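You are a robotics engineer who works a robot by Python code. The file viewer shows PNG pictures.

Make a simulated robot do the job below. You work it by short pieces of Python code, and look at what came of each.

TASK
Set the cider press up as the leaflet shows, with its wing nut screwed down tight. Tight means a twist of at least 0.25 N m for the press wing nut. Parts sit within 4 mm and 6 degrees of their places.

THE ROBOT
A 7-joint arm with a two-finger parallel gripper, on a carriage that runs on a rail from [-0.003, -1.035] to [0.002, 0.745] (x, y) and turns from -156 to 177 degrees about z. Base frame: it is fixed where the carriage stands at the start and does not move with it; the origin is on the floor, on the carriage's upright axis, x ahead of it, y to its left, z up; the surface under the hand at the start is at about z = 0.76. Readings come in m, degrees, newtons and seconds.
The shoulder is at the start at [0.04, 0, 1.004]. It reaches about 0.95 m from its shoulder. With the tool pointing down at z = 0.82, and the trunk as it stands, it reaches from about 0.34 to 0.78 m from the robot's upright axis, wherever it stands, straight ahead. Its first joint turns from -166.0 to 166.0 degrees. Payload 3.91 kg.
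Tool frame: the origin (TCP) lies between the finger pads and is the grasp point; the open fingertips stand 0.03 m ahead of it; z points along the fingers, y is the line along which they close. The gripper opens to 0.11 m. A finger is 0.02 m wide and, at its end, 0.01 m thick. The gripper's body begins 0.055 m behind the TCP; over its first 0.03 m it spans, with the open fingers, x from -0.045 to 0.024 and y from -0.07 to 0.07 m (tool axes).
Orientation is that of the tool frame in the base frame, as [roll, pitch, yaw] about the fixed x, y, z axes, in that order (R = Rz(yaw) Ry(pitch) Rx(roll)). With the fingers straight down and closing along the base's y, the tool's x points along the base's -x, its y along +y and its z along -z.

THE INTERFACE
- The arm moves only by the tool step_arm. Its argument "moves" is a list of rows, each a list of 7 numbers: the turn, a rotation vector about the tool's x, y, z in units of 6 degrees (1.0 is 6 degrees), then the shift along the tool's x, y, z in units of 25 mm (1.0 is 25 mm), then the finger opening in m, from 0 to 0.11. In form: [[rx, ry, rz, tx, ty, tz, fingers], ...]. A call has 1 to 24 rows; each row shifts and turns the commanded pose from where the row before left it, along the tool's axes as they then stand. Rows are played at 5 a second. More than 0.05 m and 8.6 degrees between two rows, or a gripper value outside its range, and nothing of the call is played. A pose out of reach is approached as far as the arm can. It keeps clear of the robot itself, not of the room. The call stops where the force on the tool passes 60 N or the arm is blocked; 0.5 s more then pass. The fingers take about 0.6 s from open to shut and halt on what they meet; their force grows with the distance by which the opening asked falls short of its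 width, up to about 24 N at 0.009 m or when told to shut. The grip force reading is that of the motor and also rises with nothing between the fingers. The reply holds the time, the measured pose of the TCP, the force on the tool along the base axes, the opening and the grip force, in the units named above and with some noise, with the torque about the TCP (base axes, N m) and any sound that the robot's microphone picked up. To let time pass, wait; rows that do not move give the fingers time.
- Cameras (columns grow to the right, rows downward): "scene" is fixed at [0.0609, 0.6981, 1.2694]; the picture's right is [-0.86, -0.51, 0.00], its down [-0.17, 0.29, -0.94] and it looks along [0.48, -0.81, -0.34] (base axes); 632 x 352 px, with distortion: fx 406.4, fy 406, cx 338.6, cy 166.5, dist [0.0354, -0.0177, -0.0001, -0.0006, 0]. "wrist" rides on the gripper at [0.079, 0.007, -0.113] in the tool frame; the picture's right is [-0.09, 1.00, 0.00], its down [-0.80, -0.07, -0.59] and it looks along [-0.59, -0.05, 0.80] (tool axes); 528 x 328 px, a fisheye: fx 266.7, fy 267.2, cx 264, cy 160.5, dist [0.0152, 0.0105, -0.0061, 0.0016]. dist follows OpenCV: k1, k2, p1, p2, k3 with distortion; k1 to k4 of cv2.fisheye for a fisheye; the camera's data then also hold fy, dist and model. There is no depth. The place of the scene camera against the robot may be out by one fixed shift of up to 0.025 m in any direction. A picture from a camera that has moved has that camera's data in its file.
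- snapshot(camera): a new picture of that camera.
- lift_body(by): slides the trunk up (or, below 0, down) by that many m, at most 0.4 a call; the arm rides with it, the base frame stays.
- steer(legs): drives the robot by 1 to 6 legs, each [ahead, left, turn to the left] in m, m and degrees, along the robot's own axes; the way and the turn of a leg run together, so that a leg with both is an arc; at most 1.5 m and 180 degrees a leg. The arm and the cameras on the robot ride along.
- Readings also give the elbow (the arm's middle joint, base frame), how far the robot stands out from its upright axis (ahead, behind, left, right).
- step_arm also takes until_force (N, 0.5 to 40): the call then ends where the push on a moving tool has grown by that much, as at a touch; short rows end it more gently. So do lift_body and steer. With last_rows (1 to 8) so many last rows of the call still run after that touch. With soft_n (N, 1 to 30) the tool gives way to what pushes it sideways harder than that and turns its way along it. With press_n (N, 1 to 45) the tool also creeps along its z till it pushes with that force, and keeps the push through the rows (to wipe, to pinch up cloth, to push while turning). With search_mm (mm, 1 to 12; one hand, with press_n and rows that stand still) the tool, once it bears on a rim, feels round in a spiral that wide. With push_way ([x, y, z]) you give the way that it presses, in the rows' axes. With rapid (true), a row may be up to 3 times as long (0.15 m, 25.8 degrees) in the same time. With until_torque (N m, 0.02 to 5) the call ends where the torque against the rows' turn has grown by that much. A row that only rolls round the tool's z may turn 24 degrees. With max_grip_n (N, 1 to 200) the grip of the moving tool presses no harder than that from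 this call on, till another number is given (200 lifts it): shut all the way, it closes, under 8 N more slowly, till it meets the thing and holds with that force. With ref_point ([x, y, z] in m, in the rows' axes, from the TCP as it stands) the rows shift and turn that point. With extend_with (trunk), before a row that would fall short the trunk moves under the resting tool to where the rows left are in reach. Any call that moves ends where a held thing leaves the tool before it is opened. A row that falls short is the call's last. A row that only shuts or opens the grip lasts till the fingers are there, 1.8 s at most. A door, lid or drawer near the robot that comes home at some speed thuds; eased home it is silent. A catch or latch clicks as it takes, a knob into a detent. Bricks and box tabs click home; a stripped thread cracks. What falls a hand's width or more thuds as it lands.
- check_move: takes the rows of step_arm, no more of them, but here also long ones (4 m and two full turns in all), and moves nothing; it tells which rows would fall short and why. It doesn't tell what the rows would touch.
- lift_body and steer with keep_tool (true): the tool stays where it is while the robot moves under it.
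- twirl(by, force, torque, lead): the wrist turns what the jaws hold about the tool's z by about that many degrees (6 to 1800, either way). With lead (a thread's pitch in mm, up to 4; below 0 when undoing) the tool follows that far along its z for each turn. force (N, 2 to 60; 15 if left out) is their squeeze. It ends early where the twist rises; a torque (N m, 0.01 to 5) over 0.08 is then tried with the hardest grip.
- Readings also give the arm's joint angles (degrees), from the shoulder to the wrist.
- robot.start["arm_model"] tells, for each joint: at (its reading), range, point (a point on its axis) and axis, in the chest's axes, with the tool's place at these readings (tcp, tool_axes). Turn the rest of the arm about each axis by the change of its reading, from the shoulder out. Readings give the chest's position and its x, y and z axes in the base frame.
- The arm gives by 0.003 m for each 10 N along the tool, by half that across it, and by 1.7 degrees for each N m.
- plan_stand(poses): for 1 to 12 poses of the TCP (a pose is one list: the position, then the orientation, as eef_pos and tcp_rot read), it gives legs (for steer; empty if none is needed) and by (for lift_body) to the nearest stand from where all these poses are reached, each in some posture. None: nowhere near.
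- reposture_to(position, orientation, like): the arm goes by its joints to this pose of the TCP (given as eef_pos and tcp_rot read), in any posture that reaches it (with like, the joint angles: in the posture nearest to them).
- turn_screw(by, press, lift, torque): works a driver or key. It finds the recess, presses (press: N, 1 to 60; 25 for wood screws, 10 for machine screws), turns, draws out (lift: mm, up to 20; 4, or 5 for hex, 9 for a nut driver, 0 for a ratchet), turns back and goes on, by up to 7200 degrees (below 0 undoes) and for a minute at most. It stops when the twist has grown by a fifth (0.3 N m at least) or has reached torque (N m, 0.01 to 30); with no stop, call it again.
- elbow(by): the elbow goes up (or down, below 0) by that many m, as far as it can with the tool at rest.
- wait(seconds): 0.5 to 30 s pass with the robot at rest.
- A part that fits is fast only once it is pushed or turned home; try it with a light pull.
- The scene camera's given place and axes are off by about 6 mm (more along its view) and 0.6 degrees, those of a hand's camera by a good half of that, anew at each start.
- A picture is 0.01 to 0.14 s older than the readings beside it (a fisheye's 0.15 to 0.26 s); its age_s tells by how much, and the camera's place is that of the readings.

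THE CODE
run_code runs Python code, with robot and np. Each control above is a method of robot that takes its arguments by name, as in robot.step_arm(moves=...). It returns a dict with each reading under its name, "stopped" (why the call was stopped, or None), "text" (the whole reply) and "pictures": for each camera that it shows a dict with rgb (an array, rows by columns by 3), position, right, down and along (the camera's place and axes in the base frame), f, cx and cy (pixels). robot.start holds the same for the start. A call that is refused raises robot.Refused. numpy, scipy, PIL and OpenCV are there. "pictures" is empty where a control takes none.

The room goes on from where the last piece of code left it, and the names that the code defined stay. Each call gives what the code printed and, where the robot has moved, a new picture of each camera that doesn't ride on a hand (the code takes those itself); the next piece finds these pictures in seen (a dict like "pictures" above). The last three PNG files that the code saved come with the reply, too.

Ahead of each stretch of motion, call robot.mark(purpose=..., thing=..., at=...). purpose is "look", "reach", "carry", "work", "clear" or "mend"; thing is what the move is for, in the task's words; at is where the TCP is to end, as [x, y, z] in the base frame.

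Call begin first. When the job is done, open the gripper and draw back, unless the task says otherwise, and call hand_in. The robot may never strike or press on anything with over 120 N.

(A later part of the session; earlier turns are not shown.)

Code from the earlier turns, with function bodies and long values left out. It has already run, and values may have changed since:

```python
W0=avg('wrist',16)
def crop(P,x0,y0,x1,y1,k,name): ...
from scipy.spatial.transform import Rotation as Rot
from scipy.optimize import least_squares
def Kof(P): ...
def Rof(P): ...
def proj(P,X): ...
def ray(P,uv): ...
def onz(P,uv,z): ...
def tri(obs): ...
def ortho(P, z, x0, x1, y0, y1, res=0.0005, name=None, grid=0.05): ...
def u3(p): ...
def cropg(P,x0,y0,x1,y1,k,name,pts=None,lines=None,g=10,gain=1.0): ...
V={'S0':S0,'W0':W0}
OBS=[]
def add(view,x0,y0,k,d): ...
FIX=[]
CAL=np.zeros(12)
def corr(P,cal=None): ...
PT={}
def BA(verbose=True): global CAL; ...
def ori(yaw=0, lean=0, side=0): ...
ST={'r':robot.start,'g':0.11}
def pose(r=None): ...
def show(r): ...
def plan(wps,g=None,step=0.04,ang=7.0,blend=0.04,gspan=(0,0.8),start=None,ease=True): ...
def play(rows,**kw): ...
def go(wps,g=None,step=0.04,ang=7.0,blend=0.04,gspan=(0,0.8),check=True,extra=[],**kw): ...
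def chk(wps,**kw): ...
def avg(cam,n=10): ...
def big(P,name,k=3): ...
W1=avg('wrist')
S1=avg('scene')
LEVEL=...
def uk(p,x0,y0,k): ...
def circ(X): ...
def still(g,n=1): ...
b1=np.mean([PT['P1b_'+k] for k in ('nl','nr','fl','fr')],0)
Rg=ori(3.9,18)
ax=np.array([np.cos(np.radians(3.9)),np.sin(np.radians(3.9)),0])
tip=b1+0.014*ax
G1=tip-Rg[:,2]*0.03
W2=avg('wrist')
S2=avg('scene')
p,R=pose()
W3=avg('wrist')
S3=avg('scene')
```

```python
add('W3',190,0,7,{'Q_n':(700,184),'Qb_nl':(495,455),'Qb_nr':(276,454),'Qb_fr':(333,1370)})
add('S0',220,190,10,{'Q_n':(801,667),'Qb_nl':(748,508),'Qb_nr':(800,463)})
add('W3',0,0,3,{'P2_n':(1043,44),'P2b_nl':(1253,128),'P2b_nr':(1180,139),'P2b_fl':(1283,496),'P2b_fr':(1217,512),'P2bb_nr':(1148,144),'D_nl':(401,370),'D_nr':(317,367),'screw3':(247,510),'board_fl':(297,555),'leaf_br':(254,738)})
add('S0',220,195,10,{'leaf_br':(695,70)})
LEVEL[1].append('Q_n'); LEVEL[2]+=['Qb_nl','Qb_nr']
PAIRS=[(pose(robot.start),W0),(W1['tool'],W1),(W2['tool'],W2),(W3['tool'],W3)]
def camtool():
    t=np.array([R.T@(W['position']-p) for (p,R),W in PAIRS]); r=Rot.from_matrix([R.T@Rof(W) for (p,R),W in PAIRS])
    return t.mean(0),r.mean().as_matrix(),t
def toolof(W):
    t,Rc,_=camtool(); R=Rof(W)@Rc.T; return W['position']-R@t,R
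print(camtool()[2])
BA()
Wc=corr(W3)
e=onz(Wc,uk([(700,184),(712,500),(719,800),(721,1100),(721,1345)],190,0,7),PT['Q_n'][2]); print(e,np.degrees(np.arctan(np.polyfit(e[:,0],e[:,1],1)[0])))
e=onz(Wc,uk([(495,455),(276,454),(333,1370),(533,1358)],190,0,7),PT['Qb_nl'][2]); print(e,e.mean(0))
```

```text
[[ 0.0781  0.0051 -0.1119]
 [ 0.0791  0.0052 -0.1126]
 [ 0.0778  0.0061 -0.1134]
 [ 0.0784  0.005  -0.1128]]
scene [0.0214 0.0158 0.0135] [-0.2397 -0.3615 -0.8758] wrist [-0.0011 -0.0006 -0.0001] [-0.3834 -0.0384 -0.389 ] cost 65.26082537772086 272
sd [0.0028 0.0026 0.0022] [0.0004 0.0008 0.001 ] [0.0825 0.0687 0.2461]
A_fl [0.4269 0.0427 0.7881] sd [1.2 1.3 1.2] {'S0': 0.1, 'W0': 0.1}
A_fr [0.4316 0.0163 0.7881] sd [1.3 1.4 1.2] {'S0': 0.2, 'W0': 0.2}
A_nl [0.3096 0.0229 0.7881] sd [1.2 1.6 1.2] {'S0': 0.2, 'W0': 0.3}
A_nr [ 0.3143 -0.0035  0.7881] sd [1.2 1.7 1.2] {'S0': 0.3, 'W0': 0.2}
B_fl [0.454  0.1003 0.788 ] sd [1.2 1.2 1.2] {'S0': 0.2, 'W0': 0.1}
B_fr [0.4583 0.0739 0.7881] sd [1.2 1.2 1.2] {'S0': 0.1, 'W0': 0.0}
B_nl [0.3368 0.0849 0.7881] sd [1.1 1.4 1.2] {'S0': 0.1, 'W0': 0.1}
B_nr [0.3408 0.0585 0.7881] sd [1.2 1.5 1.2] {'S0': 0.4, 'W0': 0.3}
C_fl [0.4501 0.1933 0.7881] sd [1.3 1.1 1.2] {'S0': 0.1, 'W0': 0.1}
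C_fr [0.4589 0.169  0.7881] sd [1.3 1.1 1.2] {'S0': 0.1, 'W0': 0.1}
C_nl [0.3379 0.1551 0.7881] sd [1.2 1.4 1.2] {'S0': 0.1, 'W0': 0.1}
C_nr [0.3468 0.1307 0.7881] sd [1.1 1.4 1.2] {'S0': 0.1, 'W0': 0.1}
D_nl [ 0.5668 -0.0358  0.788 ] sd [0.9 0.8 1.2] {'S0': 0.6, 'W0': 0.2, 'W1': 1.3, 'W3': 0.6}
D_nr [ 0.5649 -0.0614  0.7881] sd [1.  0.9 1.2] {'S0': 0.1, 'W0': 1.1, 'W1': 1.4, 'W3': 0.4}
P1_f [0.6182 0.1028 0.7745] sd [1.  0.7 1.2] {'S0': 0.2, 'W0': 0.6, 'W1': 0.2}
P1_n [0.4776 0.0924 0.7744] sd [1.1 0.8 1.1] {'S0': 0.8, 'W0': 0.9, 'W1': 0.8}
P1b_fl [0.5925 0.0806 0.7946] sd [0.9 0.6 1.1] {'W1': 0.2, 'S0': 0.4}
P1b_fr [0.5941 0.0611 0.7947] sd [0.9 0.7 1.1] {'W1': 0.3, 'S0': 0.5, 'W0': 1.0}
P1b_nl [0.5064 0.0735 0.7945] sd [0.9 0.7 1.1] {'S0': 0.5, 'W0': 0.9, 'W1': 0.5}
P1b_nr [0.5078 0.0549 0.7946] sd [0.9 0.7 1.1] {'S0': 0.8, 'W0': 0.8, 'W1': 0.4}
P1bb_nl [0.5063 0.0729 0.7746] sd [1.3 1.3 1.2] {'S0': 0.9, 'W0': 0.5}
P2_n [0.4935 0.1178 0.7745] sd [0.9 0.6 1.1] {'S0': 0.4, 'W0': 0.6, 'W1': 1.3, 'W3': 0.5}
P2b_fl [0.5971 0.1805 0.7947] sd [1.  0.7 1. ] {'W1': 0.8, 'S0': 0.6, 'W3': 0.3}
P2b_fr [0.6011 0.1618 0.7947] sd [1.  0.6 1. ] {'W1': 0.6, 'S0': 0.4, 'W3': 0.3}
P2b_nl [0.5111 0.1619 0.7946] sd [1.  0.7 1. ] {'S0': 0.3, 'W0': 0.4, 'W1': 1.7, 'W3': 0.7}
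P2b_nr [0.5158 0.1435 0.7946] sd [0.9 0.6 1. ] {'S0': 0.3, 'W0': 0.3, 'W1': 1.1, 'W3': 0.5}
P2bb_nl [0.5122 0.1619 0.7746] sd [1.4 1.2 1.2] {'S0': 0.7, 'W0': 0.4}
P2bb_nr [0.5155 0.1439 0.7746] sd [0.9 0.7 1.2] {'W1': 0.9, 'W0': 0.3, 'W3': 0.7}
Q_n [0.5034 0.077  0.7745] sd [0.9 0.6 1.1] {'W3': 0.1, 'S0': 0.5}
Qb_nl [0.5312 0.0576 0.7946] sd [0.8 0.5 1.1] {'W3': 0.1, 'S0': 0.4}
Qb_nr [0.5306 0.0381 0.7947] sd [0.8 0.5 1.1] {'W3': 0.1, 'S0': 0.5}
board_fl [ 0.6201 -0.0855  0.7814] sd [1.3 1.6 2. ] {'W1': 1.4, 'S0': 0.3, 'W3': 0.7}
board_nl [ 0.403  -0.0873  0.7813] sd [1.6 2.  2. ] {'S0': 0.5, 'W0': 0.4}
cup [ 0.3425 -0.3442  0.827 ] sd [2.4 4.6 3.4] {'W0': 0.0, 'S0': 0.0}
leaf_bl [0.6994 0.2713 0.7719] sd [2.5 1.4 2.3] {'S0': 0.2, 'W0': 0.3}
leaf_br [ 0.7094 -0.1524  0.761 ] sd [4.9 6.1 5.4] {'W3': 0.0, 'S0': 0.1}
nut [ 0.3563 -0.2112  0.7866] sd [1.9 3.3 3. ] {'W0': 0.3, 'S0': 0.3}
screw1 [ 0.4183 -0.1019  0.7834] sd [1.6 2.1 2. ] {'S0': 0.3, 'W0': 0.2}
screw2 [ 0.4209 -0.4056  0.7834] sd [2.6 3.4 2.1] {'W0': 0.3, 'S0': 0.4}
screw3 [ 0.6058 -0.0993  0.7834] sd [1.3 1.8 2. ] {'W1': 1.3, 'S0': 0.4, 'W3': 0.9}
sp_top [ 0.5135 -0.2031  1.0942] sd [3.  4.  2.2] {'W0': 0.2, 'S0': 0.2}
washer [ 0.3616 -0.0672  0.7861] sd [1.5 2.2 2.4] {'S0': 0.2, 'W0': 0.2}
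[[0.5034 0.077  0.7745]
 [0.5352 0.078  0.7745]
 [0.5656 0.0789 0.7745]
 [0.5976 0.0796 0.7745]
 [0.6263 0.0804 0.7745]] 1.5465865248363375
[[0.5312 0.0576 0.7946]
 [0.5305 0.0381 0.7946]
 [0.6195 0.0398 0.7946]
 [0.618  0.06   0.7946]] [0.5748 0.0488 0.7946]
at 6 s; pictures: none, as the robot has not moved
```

```python
from scipy.sparse import lil_matrix
DV={}
def corr(P,cal=None,dv=None):
    cal=CAL if cal is None else cal
    c=cal[6:12] if P['model']=='fisheye' else cal[:6]
    if dv is None: dv=DV.get(id(P),0)
    c=c+dv
    R=Rof(P); Q=dict(P)
    Q['position']=np.array(P['position'])+R@c[:3]
    R2=R@Rot.from_rotvec(c[3:]).as_matrix()
    Q['right'],Q['down'],Q['along']=R2.T
    return Q
ZFIX=[('Qb_nr',0.7943,0.0008)]
def BA(verbose=True,only=None):
    global CAL
    names=sorted({o[1] for o in OBS if sum(1 for q in OBS if q[1]==o[1])>=2})
    X0=[tri([(corr(V[v]),uv) for v,n,uv in OBS if n==nm])[0] for nm in names]
    ix={n:i for i,n in enumerate(names)}
    byv={v:([ix[n] for vv,n,uv in OBS if vv==v and n in ix],np.array([uv for vv,n,uv in OBS if vv==v and n in ix])) for v in V if any(o[0]==v and o[1] in ix for o in OBS)}
    wv=[v for v in byv if v[0]=='W']; m=12+6*len(wv)
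    sig=np.r_[[0.016]*3,[np.radians(0.5)]*3,[0.0025]*3,[np.radians(0.3)]*3,np.tile(np.r_[[0.0005]*3,[np.radians(0.12)]*3],len(wv))]
    def f(p):
        cal=p[:12]; X=p[m:].reshape(-1,3); r=[p[:m]/sig]
        C={v:corr(V[v],cal,p[12+6*wv.index(v):18+6*wv.index(v)] if v in wv else 0) for v in byv}
        for v,(ii,uv) in byv.items(): r.append(((proj(C[v],X[ii])-uv)/0.4).ravel())
        for v,Xf,uv,s in FIX: r.append((proj(corr(V[v],cal,0),Xf)-uv)/s)
        for g in LEVEL:
            z=X[[ix[n] for n in g if n in ix],2]; r.append((z-z.mean())/0.0003)
        for n,z,s in ZFIX: r.append([(X[ix[n],2]-z)/s])
        return np.concatenate(r)
    s=least_squares(f,np.r_[CAL,np.ravel([DV.get(id(V[v]),np.zeros(6)) for v in wv]),np.ravel(X0)],loss='soft_l1',f_scale=2,x_scale=0.001)
    CAL=s.x[:12]; X=s.x[m:].reshape(-1,3)
    for i,v in enumerate(wv): DV[id(V[v])]=s.x[12+6*i:18+6*i]; print(v,np.round(s.x[12+6*i:15+6*i]*1000,1),np.round(np.degrees(s.x[15+6*i:18+6*i]),2))
    sd=np.sqrt(np.diag(np.linalg.inv(s.jac.T@s.jac)))
    print('scene',CAL[:3],np.degrees(CAL[3:6]),'wrist',CAL[6:9],np.degrees(CAL[9:]),'cost',s.cost,len(s.fun)); print('sd',sd[:3],sd[6:9],np.degrees(sd[9:12]))
    for n in names:
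        PT[n]=X[ix[n]]
        if verbose and (only is None or n.startswith(only)): print(n,PT[n],'sd',np.round(sd[m+3*ix[n]:m+3+3*ix[n]]*1000,1),{v:round(float(np.linalg.norm(proj(corr(V[v]),PT[n])-uv)),1) for v,nn,uv in OBS if nn==n})
BA(only=('Q','P2','sp','scr','D'))
Wc=corr(W3)
e=onz(Wc,uk([(495,455),(276,454),(333,1370),(533,1358)],190,0,7),PT['Qb_nl'][2]); b1=e.mean(0); print(b1)
# keep track of the commanded pose
def fuse(W=None):
    p,R=pose()
    if W is not None:
        p2,R2=toolof(W); p=(p+p2)/2; R=Rot.from_matrix([R,R2]).mean().as_matrix()
    return p,R
ST['cmd']=fuse(W3)
def go(wps,g=None,step=0.04,ang=7.0,blend=0.04,gspan=(0,0.8),pre=[],extra=[],**kw):
    if pre: ST['g']=pre[-1][6]
    rows=pre+plan(wps,g,step,ang,blend,gspan,start=ST['cmd'])+extra
    r=play(rows,**kw)
    p,R=pose(); Rt=([ST['cmd'][1]]+[w[1] for w in wps if w[1] is not None])[-1]; pt=np.array(wps[-1][0],float)
    dr=Rot.from_matrix(R@Rt.T).as_rotvec()
    print('  rows',len(rows),'err mm',np.round((p-pt)*1000,1),'deg',np.round(np.degrees(dr),2))
    if r['stopped'] or np.linalg.norm(p-pt)>0.004: ST['cmd']=(p,R)
    else: ST['cmd']=(pt+0.35*(p-pt),Rot.from_rotvec(0.35*dr).as_matrix()@Rt)
    return r
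def dirv(a): return np.array([np.cos(np.radians(a)),np.sin(np.radians(a)),0])
Rg=ori(1.5,18); tip=b1+0.014*dirv(1.5); tip[2]=0.781
G1=tip-Rg[:,2]*0.03; print(G1)
robot.mark(purpose='reach',thing='first half of the pressing plate',at=list(G1))
go([(G1+[0,0,0.024],Rg),(G1,Rg)],g=0.044,step=0.008,blend=0.008,gspan=(0,0.2),until_force=5)
W4=avg('wrist'); big(W4,'w.png'); PAIRS.append((W4['tool'],W4))
```

```text
W0 [-0.1  0.1  0. ] [-0.1   0.03 -0.02]
W1 [-0.1  0.3 -3. ] [ 0.01 -0.05  0.03]
W3 [ 0.2 -0.5  1.3] [ 0.05  0.01 -0.02]
scene [0.0178 0.0162 0.0113] [-0.2629 -0.0505 -0.6547] wrist [-0.0011  0.0001 -0.0016] [-0.2882 -0.1005 -0.02  ] cost 48.8692216314018 291
sd [0.0027 0.0023 0.0021] [0.0006 0.0009 0.0009] [0.1724 0.1558 0.2263]
D_nl [ 0.5659 -0.0368  0.7869] sd [1.1 1.  1. ] {'S0': 0.5, 'W0': 0.1, 'W1': 0.2, 'W3': 0.2}
D_nr [ 0.5638 -0.0627  0.7869] sd [1.1 1.1 1. ] {'S0': 0.1, 'W0': 1.0, 'W1': 0.2, 'W3': 0.2}
P2_n [0.493  0.1186 0.7744] sd [1.  0.8 0.9] {'S0': 0.3, 'W0': 0.5, 'W1': 0.5, 'W3': 0.2}
P2b_fl [0.5976 0.1811 0.7944] sd [1.1 0.9 0.8] {'W1': 0.5, 'S0': 0.4, 'W3': 0.2}
P2b_fr [0.6015 0.1622 0.7944] sd [1.1 0.8 0.8] {'W1': 0.4, 'S0': 0.2, 'W3': 0.2}
P2b_nl [0.5111 0.1629 0.7944] sd [1.  0.8 0.8] {'S0': 0.2, 'W0': 0.1, 'W1': 0.6, 'W3': 0.3}
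P2b_nr [0.5155 0.1444 0.7943] sd [1.  0.7 0.8] {'S0': 0.3, 'W0': 0.1, 'W1': 0.1, 'W3': 0.1}
P2bb_nl [0.5123 0.1625 0.7745] sd [1.3 1.1 0.9] {'S0': 0.5, 'W0': 0.3}
P2bb_nr [0.5152 0.1448 0.7745] sd [1.  0.8 0.9] {'W1': 0.3, 'W0': 0.5, 'W3': 0.3}
Q_n [0.5029 0.0776 0.7742] sd [1.  0.7 0.9] {'W3': 0.1, 'S0': 0.7}
Qb_nl [0.5307 0.0579 0.7943] sd [0.9 0.7 0.8] {'W3': 0.1, 'S0': 0.5}
Qb_nr [0.53   0.0383 0.7944] sd [0.9 0.7 0.7] {'W3': 0.1, 'S0': 0.3}
screw1 [ 0.4172 -0.1026  0.7812] sd [1.5 1.8 1.6] {'S0': 0.2, 'W0': 0.1}
screw2 [ 0.4178 -0.4068  0.7813] sd [2.5 3.2 1.7] {'W0': 0.2, 'S0': 0.4}
screw3 [ 0.6052 -0.1022  0.7812] sd [1.4 1.7 1.6] {'W1': 0.2, 'S0': 0.4, 'W3': 0.2}
sp_top [ 0.5119 -0.2053  1.0935] sd [2.6 3.4 1.9] {'W0': 0.2, 'S0': 0.3}
[0.5744 0.0488 0.7943]
[0.5977 0.0495 0.8095]
{'stopped': None, 'time': 8.1, 'eef_pos': [0.5969, 0.0506, 0.8081], 'tcp_rot': [-179.9, -18.1, -178.1], 'contact_force': [0.5, -0.8, -0.1], 'moment': [0.02, 0.0, 0.0], 'gripper_width': 0.0449, 'grasp_force': 0.2, 'joint angles': [-6.9, 52.3, -3.2, 77.8, 3.7, 68.0, 0.7]}
   ["joints allow a turn about the tool's z of: [200.0, -210.0]"]
  rows 8 err mm [-0.8  1.1 -1.4] deg [-0.1   0.1   0.43]
at 8 s; pictures: scene, w.png
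```

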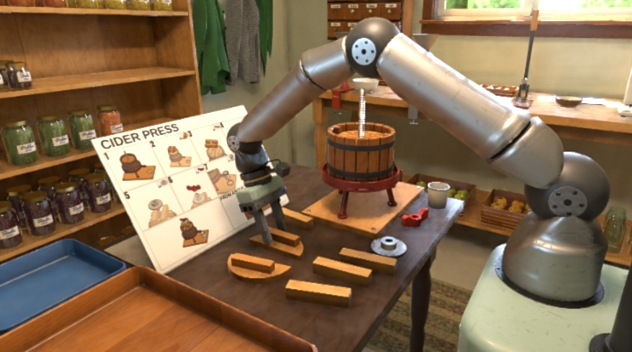

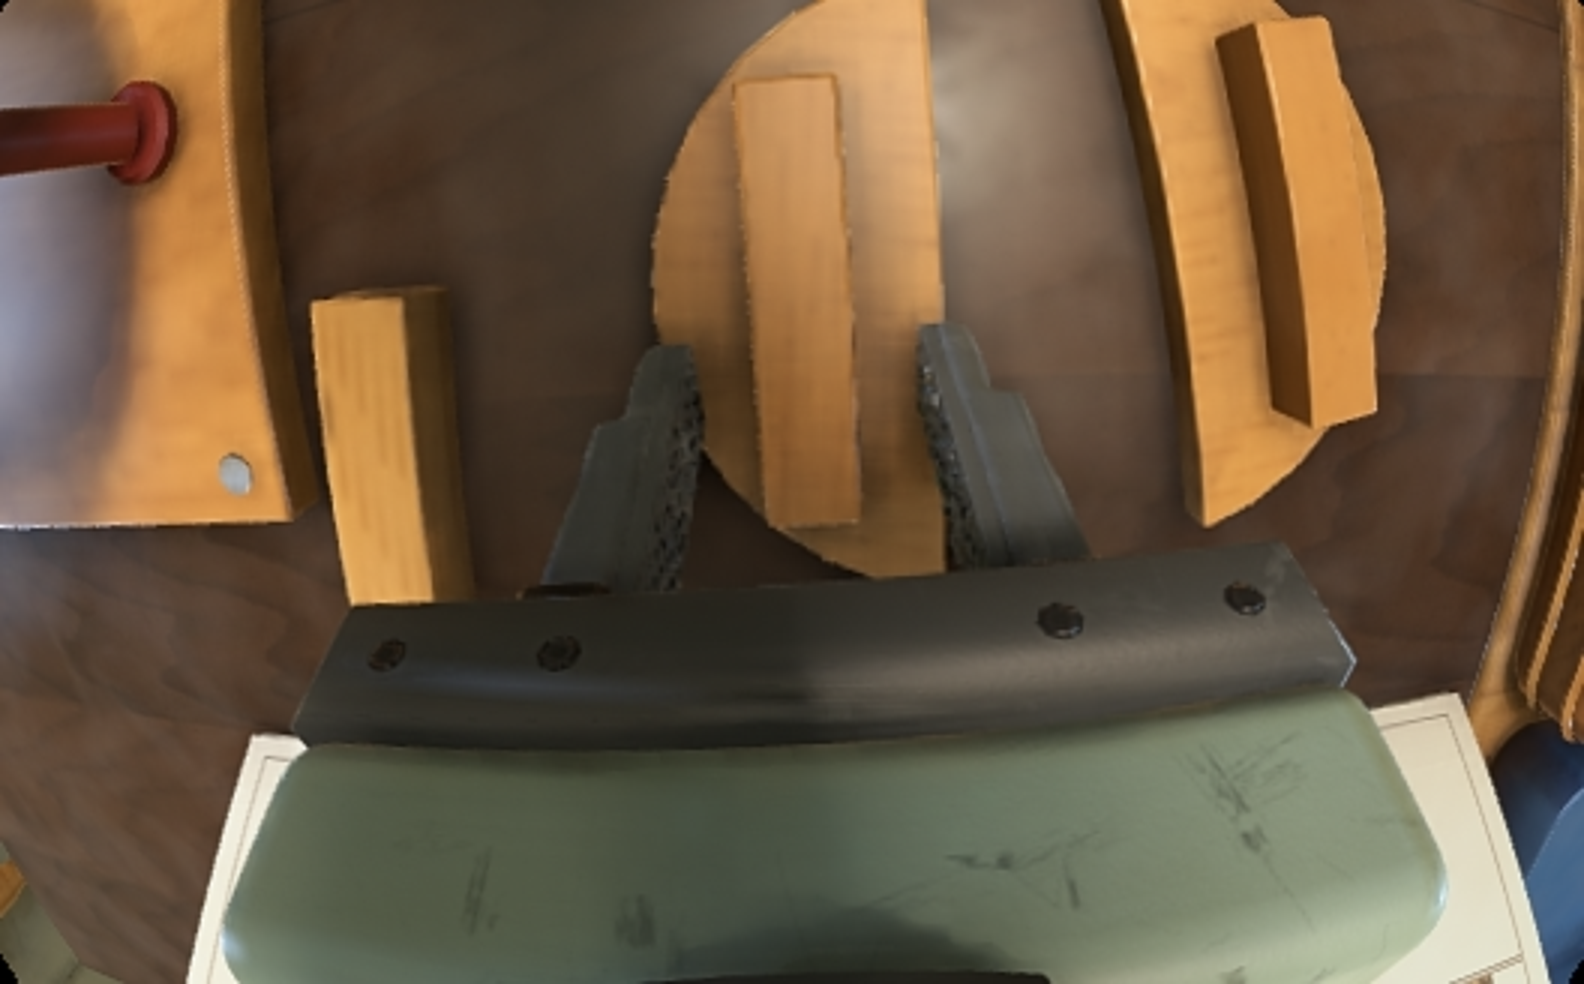

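```python
V['W4']=W4
add('W4',0,0,3,{'Qb_nl':(835,75),'Qb_nr':(733,81),'Qb_fr':(768,528),'screw3':(235,473),'board_fl':(292,521),'D_nl':(402,296),'D_nr':(311,301),'leaf_br':(251,733),'leaf_bl':(1456,694),'P2b_nl':(1326,15),'P2b_nr':(1253,23),'P2b_fl':(1378,410),'P2b_fr':(1312,428),'P2bb_nr':(1214,41)})
play(still(0.0))
Gp,GR=pose()
robot.mark(purpose='carry',thing='first half of the pressing plate',at=[0.535,-0.245,1.02])
Rp=ori(0,18)
go([(G1+[0,0,0.06],Rg),([0.56,-0.03,1.11],Rp),([0.545,-0.12,1.17],Rp)],blend=0.07,extra=still(0.0,2))
W5=avg('wrist'); V['W5']=W5; big(W5,'w.png'); PAIRS.append((W5['tool'],W5))
S5=avg('scene'); big(S5,'s.png')
```

```text
{'stopped': None, 'time': 8.8, 'eef_pos': [0.5969, 0.0505, 0.8083], 'tcp_rot': [-179.9, -18.1, -178.1], 'contact_force': [0.0, 0.5, 0.2], 'moment': [0.02, 0.04, 0.0], 'gripper_width': 0.0196, 'grasp_force': 23.9, 'joint angles': [-6.9, 52.3, -3.3, 77.8, 3.6, 68.1, 0.8]}
   ['mean force: [-0.04, -0.01, 0.03]', "joints allow a turn about the tool's z of: [200.0, -210.0]"]
{'stopped': None, 'time': 12.0, 'eef_pos': [0.5471, -0.1183, 1.1705], 'tcp_rot': [180.0, -17.9, 179.9], 'contact_force': [0.2, -0.4, -1.1], 'moment': [-0.01, -0.04, -0.01], 'gripper_width': 0.0196, 'grasp_force': 23.9, 'joint angles': [7.6, 30.3, -7.7, 57.6, -0.7, 109.7, -14.8]}
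   ['mean force: [0.1, 0.15, -1.18]', "joints allow a turn about the tool's z of: [210.0, -170.0]"]
  rows 14 err mm [2.1 1.7 0.5] deg [-0.  -0.1 -0.1]
at 12 s; pictures: scene, w.png, s.png
```

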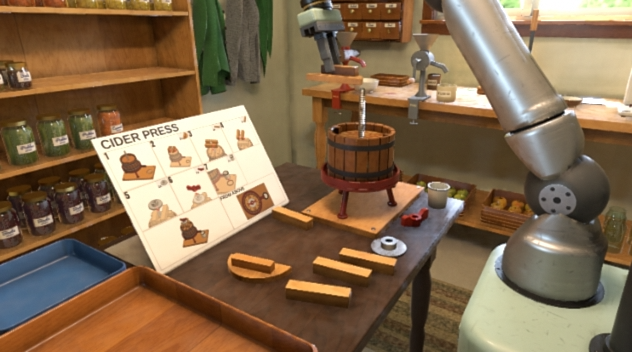

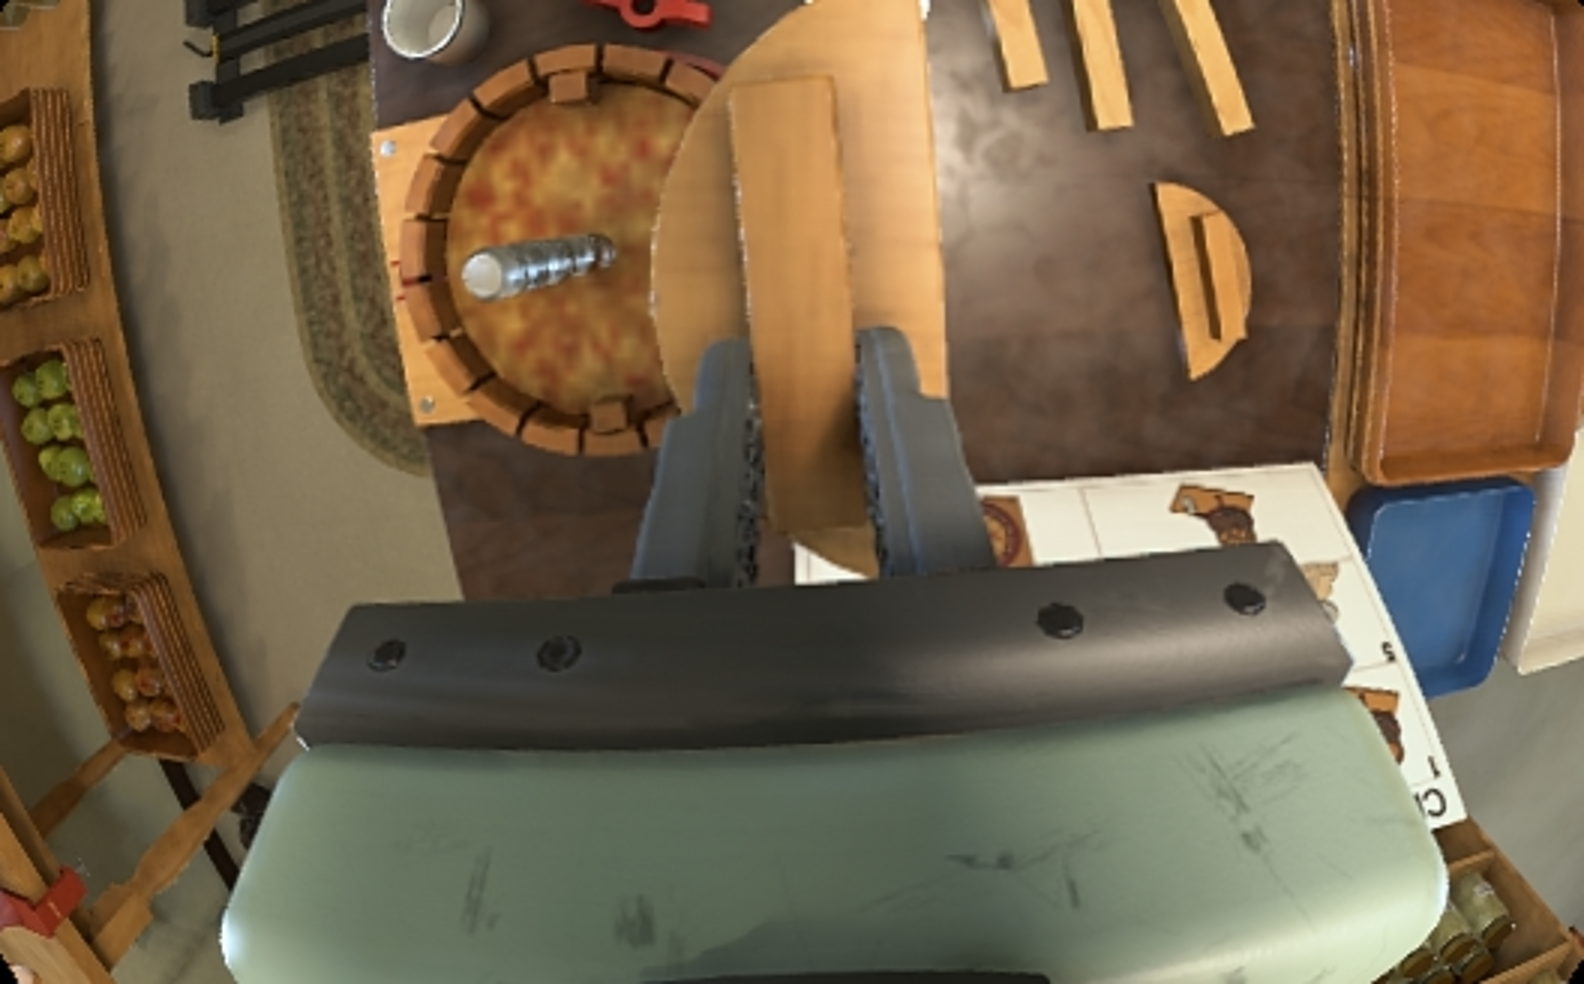

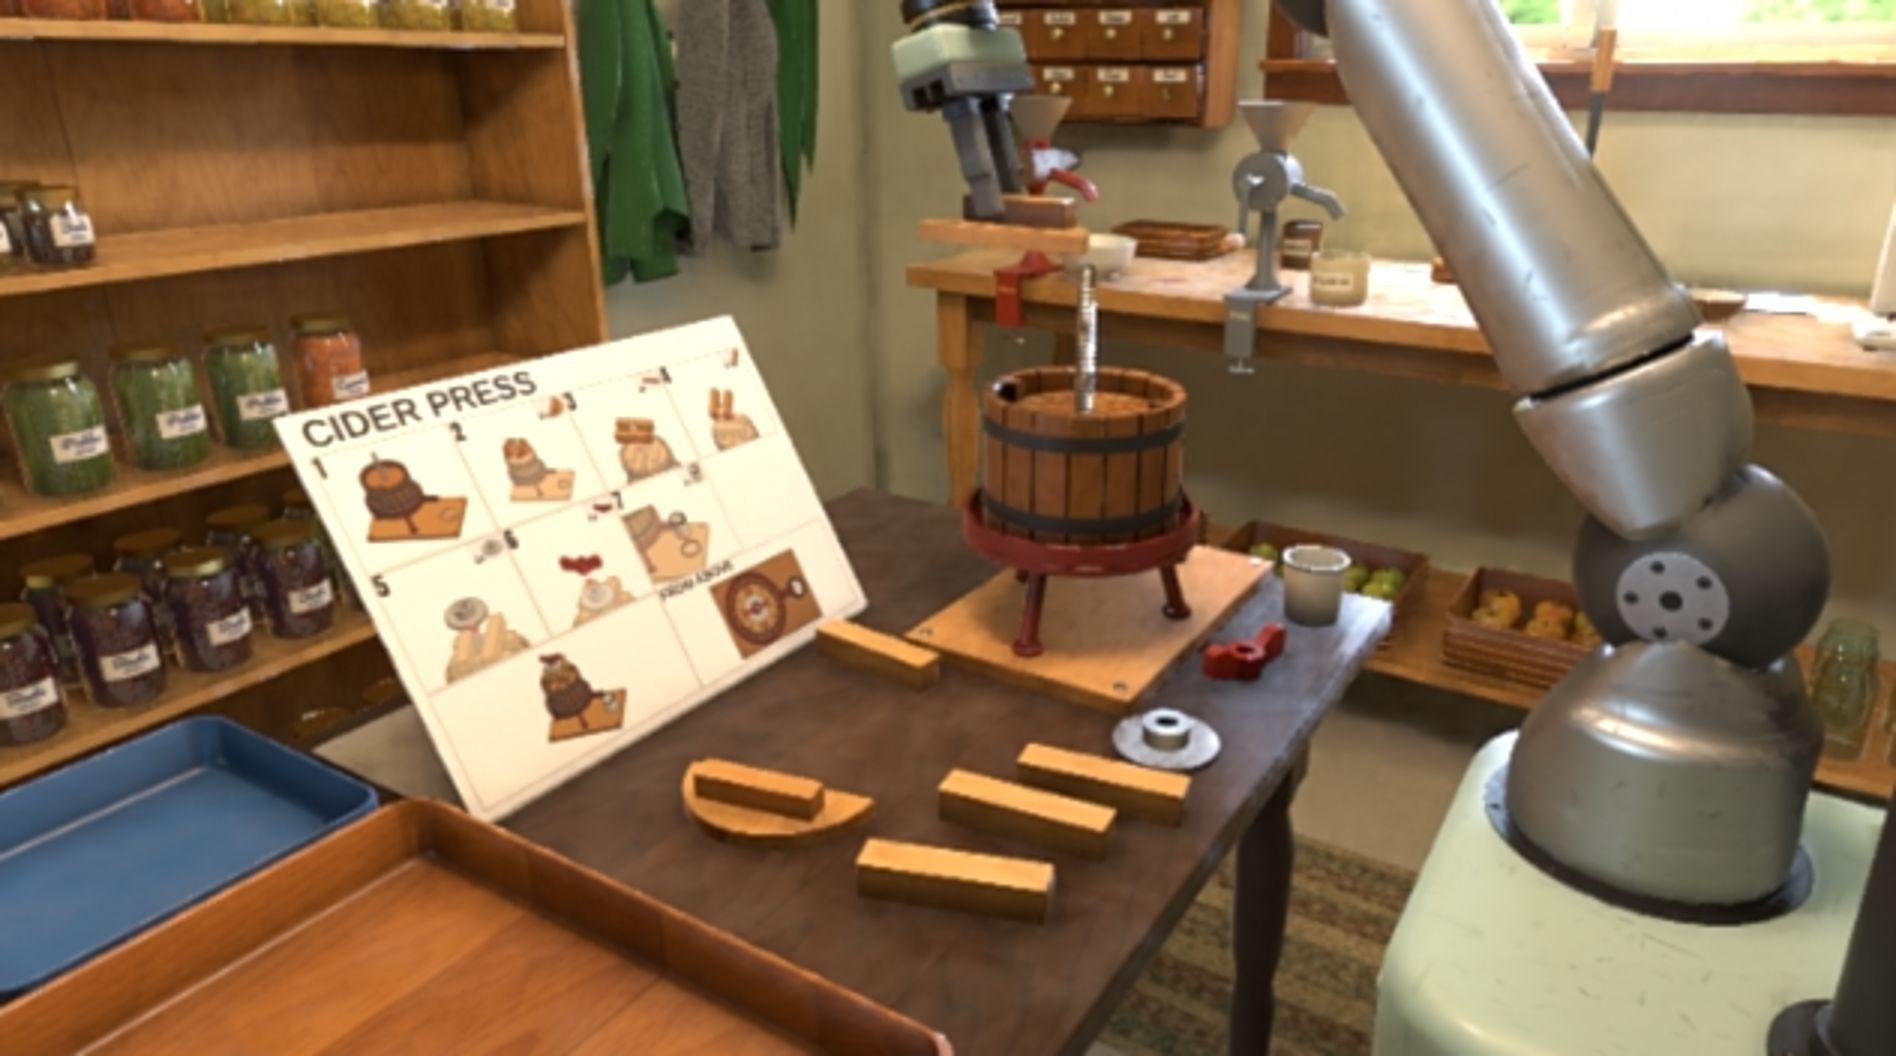

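```python
cropg(W5,115,0,255,160,10,'a.png',gain=1.2)
cropg(S5,295,55,405,150,14,'b.png',gain=1.2)
cropg(W0,35,100,125,195,14,'c.png',gain=1.2)
```

```text
at 12 s; pictures: a.png, b.png, c.png
```

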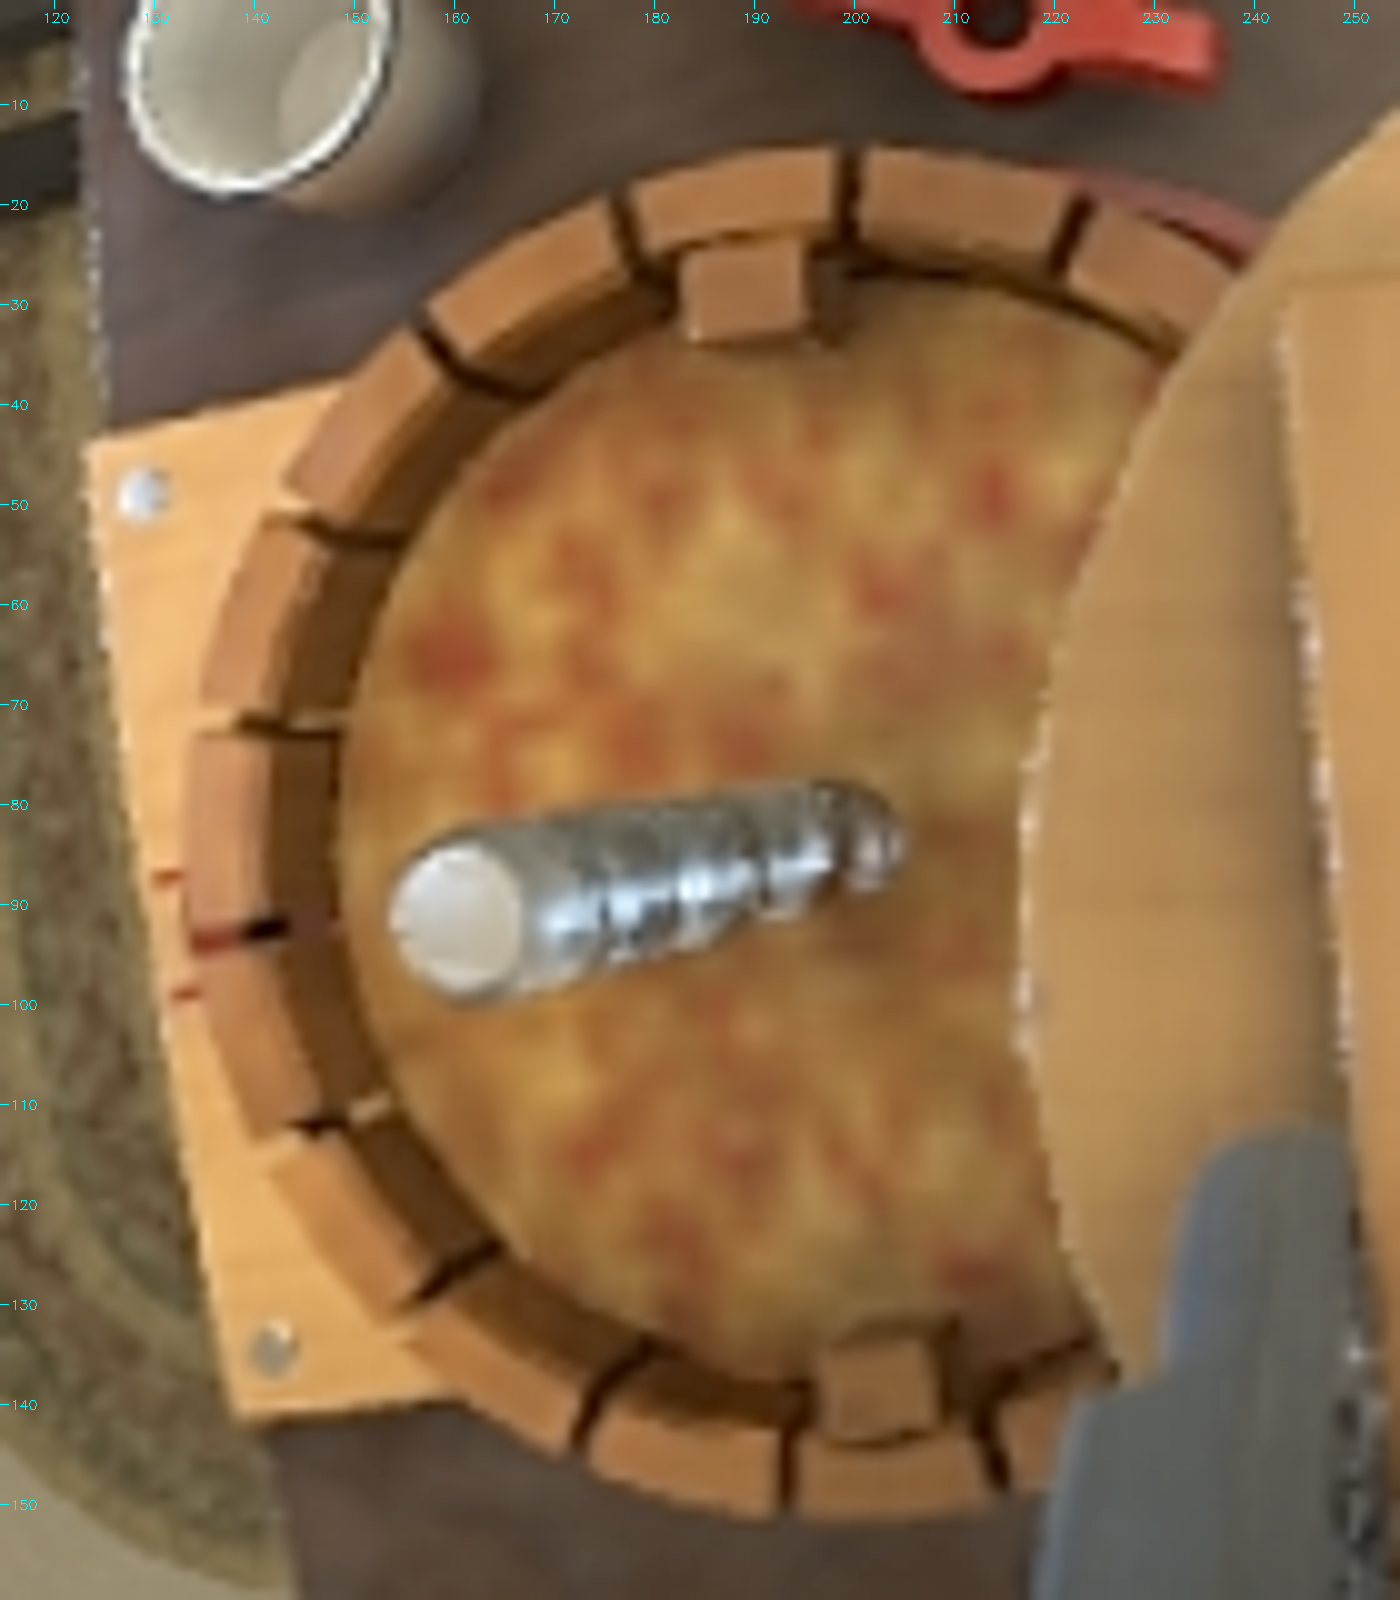

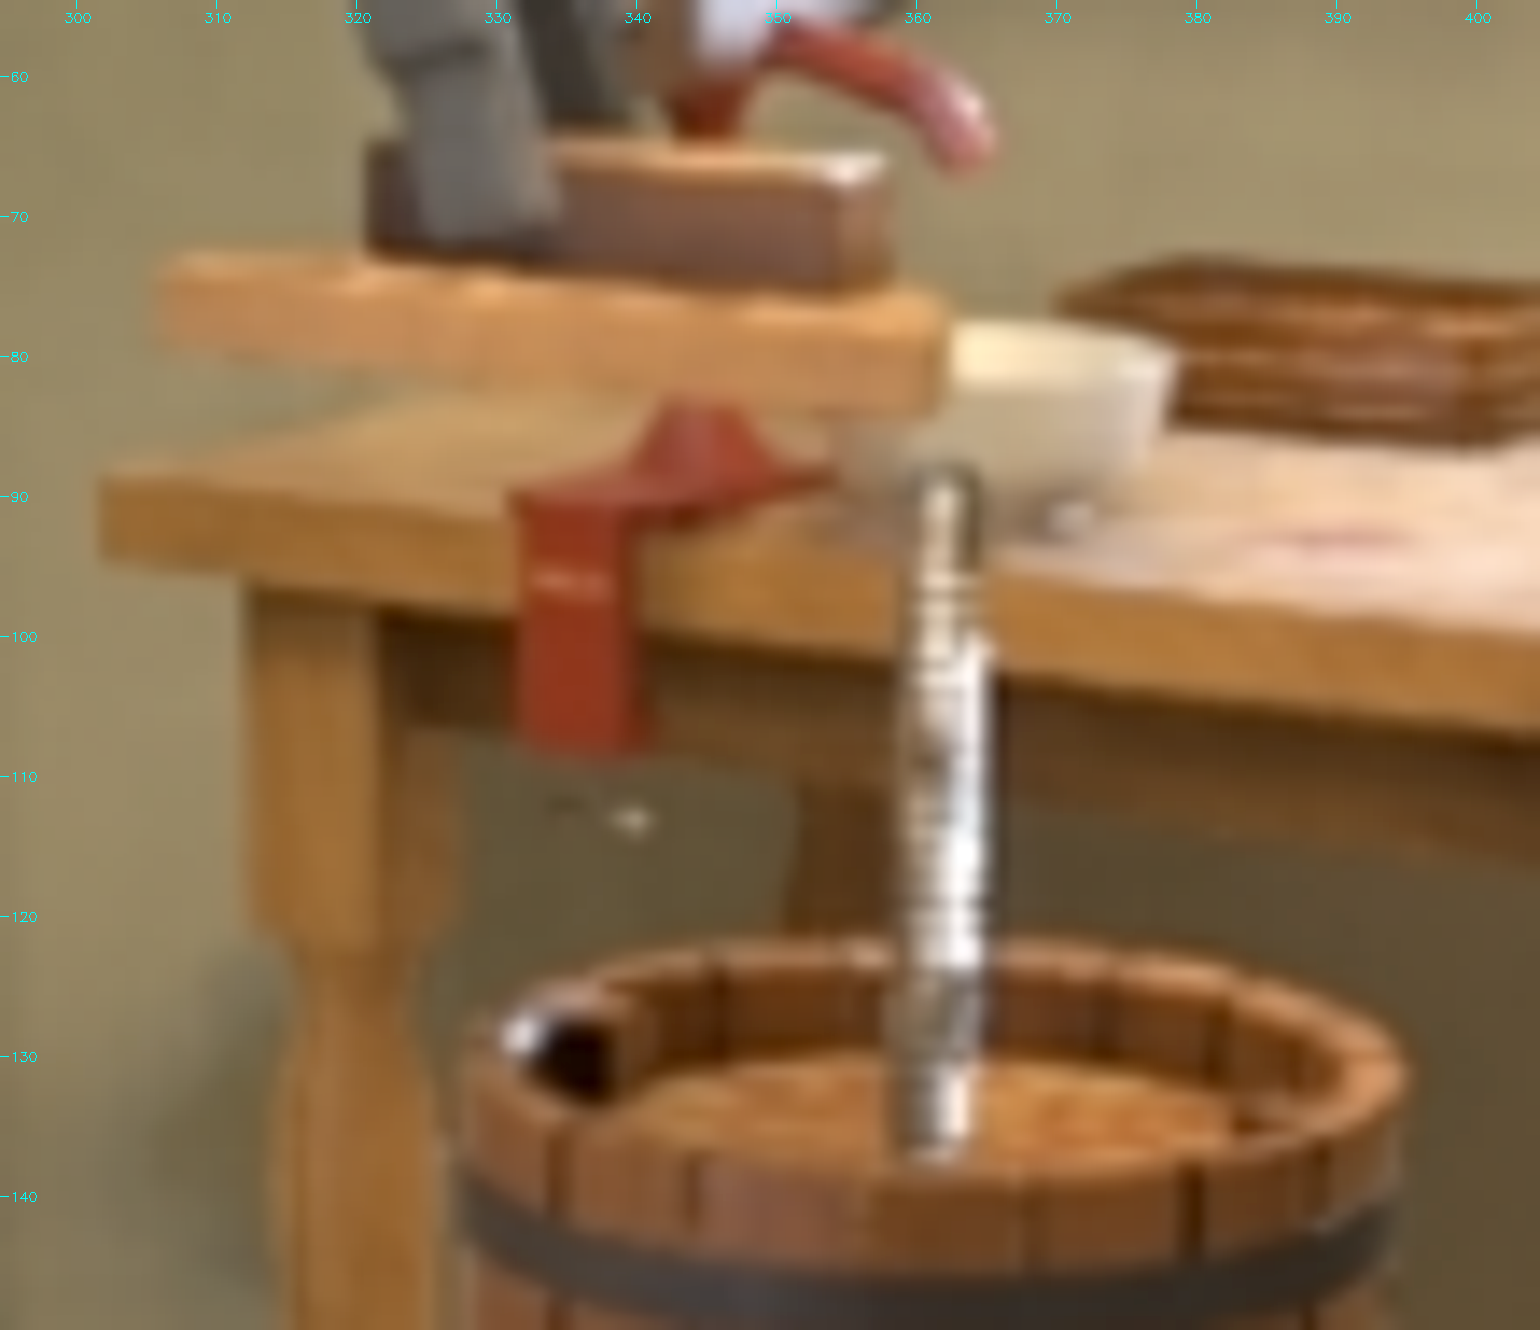

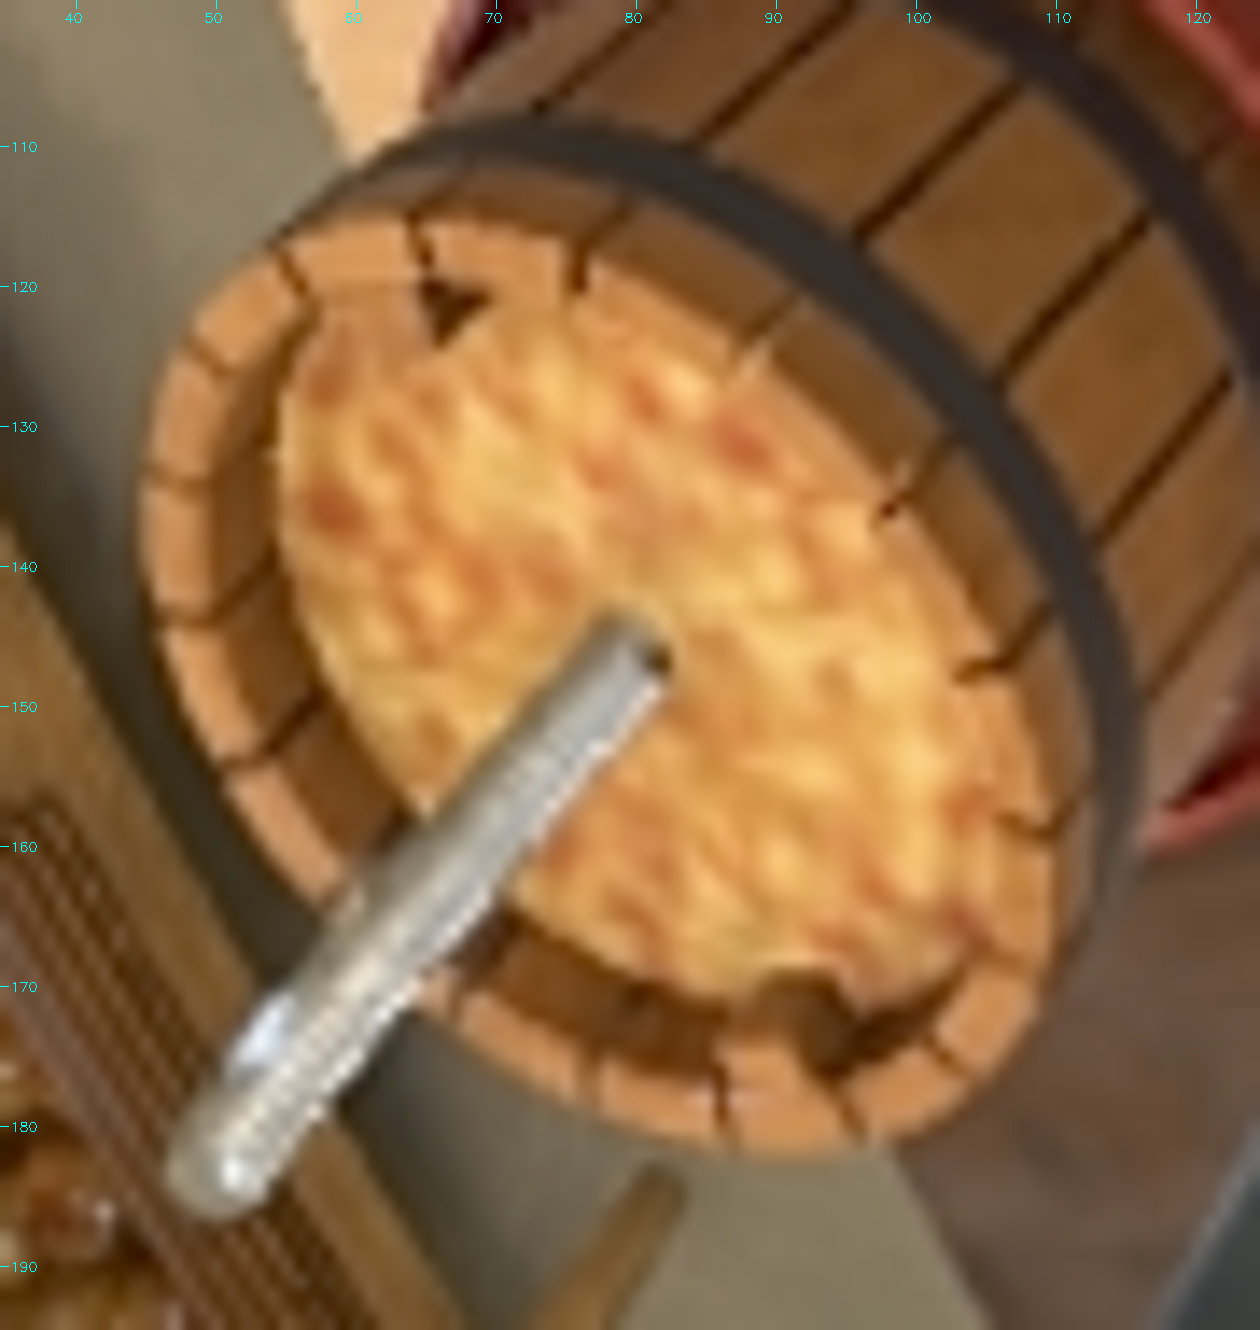

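```python
add('W5',115,0,10,{'g17':(1072,235),'g0':(848,195),'g1':(622,233),'g2':(437,348),'g3':(299,514),'g4':(235,722),'g5':(228,937),'g6':(295,1137),'g7':(425,1295),'g8':(590,1415),'g9':(789,1477),'g10':(995,1452),'sp_top':(458,918),'screw2':(143,494),'screw4':(273,1349),'cup':(257,50),'nut':(995,18),'pulp1':(452,655),'pulp2':(995,487),'pulp3':(885,590),'board_nr':(85,446)})
add('W0',35,100,14,{'g17':(577,270),'g0':(420,245),'g1':(293,272),'g2':(205,363),'g3':(177,484),'g4':(192,615),'g5':(247,765),'g7':(455,1005),'g8':(588,1078),'g9':(723,1108),'g10':(850,1115),'sp_top':(212,1178),'pulp1':(328,507),'pulp2':(648,402),'pulp3':(593,470)})
add('S0',295,55,14,{'sp_top':(949,472)})
add('S0',290,75,8,{'board_nr':(1077,900)})
add('W5',0,0,3,{'A_fl':(1048,82),'A_fr':(1011,88),'B_fl':(1132,125),'B_fr':(1097,128),'C_fl':(1254,126),'C_fr':(1227,134),'P2_n':(1154,182),'leaf_bl':(1314,462)})
LEVEL+=[['g%d'%i for i in range(18)],['pulp1','pulp2','pulp3']]; LEVEL[3].append('screw4'); LEVEL[4].append('board_nr'); LEVEL[2].append('Qb_fr')
V['W1']['position']=V['W1']['position']+np.array([0,0,0.004])*0  # left as read; its own offset is free below
import inspect
OBS[:]=[o for o in OBS if o[0]!='W1' or True]
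BA(only=('Q','sp','scr','g','pulp','cup','nut','board','leaf'))
c,r,res=circ([PT[k] for k in PT if k[0]=='g']); print(c,r,res)
print([round(float(np.degrees(np.arctan2(*(PT['g%d'%i][:2]-c)[::-1]))),1) for i in (17,0,1,2,3,4,5,7,8,9,10)])
zr=PT['g0'][2]; Wc=corr(W5)
print('ribs',onz(Wc,uk([(681,252),(686,342),(810,333),(805,240),(818,1350),(823,1440),(940,1428),(933,1338)],115,0,10),zr))
print('inner',circ(onz(Wc,uk([(950,243),(1130,320),(535,320),(385,440),(295,620),(265,830),(285,1030),(385,1190),(525,1330),(700,1415)],115,0,10),zr)))
```

```text
W0 [-0.1  0.2  0.2] [-0.11  0.02 -0.04]
W1 [-0.2  0.  -0.8] [ 0.06 -0.05  0.01]
W3 [ 0.3 -1.3  4.1] [ 0.11 -0.01 -0.05]
W4 [ 0.1  0.9 -2.6] [-0.06  0.13  0.05]
W5 [-0.1  0.1 -0. ] [-0.03 -0.09  0.04]
scene [0.0186 0.0159 0.0076] [-0.3189 -0.0542 -0.6461] wrist [-0.0014  0.0011 -0.004 ] [-0.1721 -0.031   0.0224] cost 95.14440382423732 433
sd [0.0022 0.0021 0.002 ] [0.0006 0.0009 0.001 ] [0.1343 0.1149 0.1567]
Q_n [0.5025 0.0777 0.7728] sd [1.  0.7 1. ] {'W3': 0.1, 'S0': 0.7}
Qb_fr [0.6193 0.0398 0.7932] sd [1.  0.7 0.9] {'W3': 0.6, 'W4': 0.5}
Qb_nl [0.5304 0.0577 0.7931] sd [0.9 0.6 0.9] {'W3': 0.4, 'S0': 0.6, 'W4': 0.3}
Qb_nr [0.5301 0.0384 0.7933] sd [0.9 0.6 0.8] {'W3': 0.6, 'S0': 0.2, 'W4': 0.5}
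board_fl [ 0.6202 -0.0892  0.777 ] sd [1.2 1.4 1.5] {'W1': 0.2, 'S0': 0.3, 'W3': 0.2, 'W4': 0.2}
board_nl [ 0.4014 -0.0892  0.777 ] sd [1.3 1.6 1.6] {'S0': 0.4, 'W0': 0.3}
board_nr [ 0.4022 -0.4232  0.777 ] sd [1.8 2.  1.6] {'W5': 0.0, 'S0': 0.0}
cup [ 0.3397 -0.3518  0.8206] sd [1.5 1.8 1.8] {'W0': 0.4, 'S0': 0.4, 'W5': 0.2}
g0 [ 0.4328 -0.195   0.9869] sd [1.2 1.  1.2] {'W5': 0.3, 'W0': 0.5}
g1 [ 0.4324 -0.2236  0.9869] sd [1.2 1.  1.2] {'W5': 0.2, 'W0': 0.3}
g10 [ 0.5901 -0.1949  0.987 ] sd [1.2 1.  1.2] {'W5': 0.1, 'W0': 0.3}
g17 [ 0.4419 -0.1683  0.9869] sd [1.1 0.9 1.2] {'W5': 0.4, 'W0': 0.7}
g2 [ 0.4423 -0.2494  0.987 ] sd [1.2 1.1 1.2] {'W5': 0.2, 'W0': 0.4}
g3 [ 0.46   -0.2704  0.987 ] sd [1.3 1.2 1.2] {'W5': 0.4, 'W0': 0.6}
g4 [ 0.4843 -0.2833  0.9869] sd [1.3 1.2 1.2] {'W5': 0.1, 'W0': 0.3}
g5 [ 0.5119 -0.2887  0.987 ] sd [1.3 1.2 1.2] {'W5': 0.2, 'W0': 0.4}
g7 [ 0.562  -0.2689  0.987 ] sd [1.3 1.2 1.2] {'W5': 0.2, 'W0': 0.4}
g8 [ 0.5801 -0.2484  0.987 ] sd [1.3 1.1 1.2] {'W5': 0.0, 'W0': 0.1}
g9 [ 0.5904 -0.2226  0.9869] sd [1.3 1.  1.2] {'W5': 0.3, 'W0': 0.8}
leaf_bl [0.7051 0.2698 0.7669] sd [1.3 1.  1.2] {'S0': 0.5, 'W0': 1.0, 'W4': 0.2, 'W5': 0.3}
leaf_br [ 0.7064 -0.1522  0.7603] sd [3.8 4.8 4.1] {'W3': 0.2, 'S0': 0.1, 'W4': 0.2}
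nut [ 0.3536 -0.2137  0.7825] sd [1.3 1.4 1.6] {'W0': 0.4, 'S0': 0.2, 'W5': 0.2}
pulp1 [ 0.4795 -0.2598  0.9685] sd [1.3 1.2 1.4] {'W5': 0.2, 'W0': 0.4}
pulp2 [ 0.4699 -0.184   0.9685] sd [1.1 1.  1.4] {'W5': 0.3, 'W0': 0.5}
pulp3 [ 0.4806 -0.1998  0.9685] sd [1.1 1.  1.4] {'W5': 0.1, 'W0': 0.3}
screw1 [ 0.4165 -0.1036  0.7797] sd [1.3 1.5 1.5] {'S0': 0.2, 'W0': 0.1}
screw2 [ 0.4166 -0.4085  0.7798] sd [1.6 1.9 1.5] {'W0': 0.0, 'S0': 0.4, 'W5': 0.2}
screw3 [ 0.6053 -0.1031  0.7797] sd [1.2 1.4 1.5] {'W1': 0.2, 'S0': 0.4, 'W3': 0.1, 'W4': 0.1}
sp_top [ 0.5121 -0.2092  1.0921] sd [1.1 1.  1.3] {'W5': 0.2, 'W0': 0.7, 'S0': 0.2}
[ 0.5111 -0.2084] 0.07996052988014937 [-0.5  0.2  0.1 -0.   0.1  0.5 -0.4  0.4 -0.9 -0.2  0.6]
[149.9, 170.3, -169.1, -149.2, -129.5, -109.7, -89.5, -49.9, -30.2, -10.2, 9.7]
ribs [[ 0.4365 -0.2162  0.9869]
 [ 0.4479 -0.2167  0.9869]
 [ 0.4495 -0.201   0.9869]
 [ 0.4378 -0.2006  0.9869]
 [ 0.5746 -0.216   0.9869]
 [ 0.5864 -0.2172  0.9869]
 [ 0.5862 -0.2015  0.9869]
 [ 0.5745 -0.2007  0.9869]]
inner (array([ 0.5104, -0.2092]), np.float64(0.07405568031809277), array([ 0. , -0.5, -0.1,  1.4, -0.1, -1.1,  0.8, -1.2, -0.2,  1. ]))
at 12 s; pictures: none, as the robot has not moved
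```

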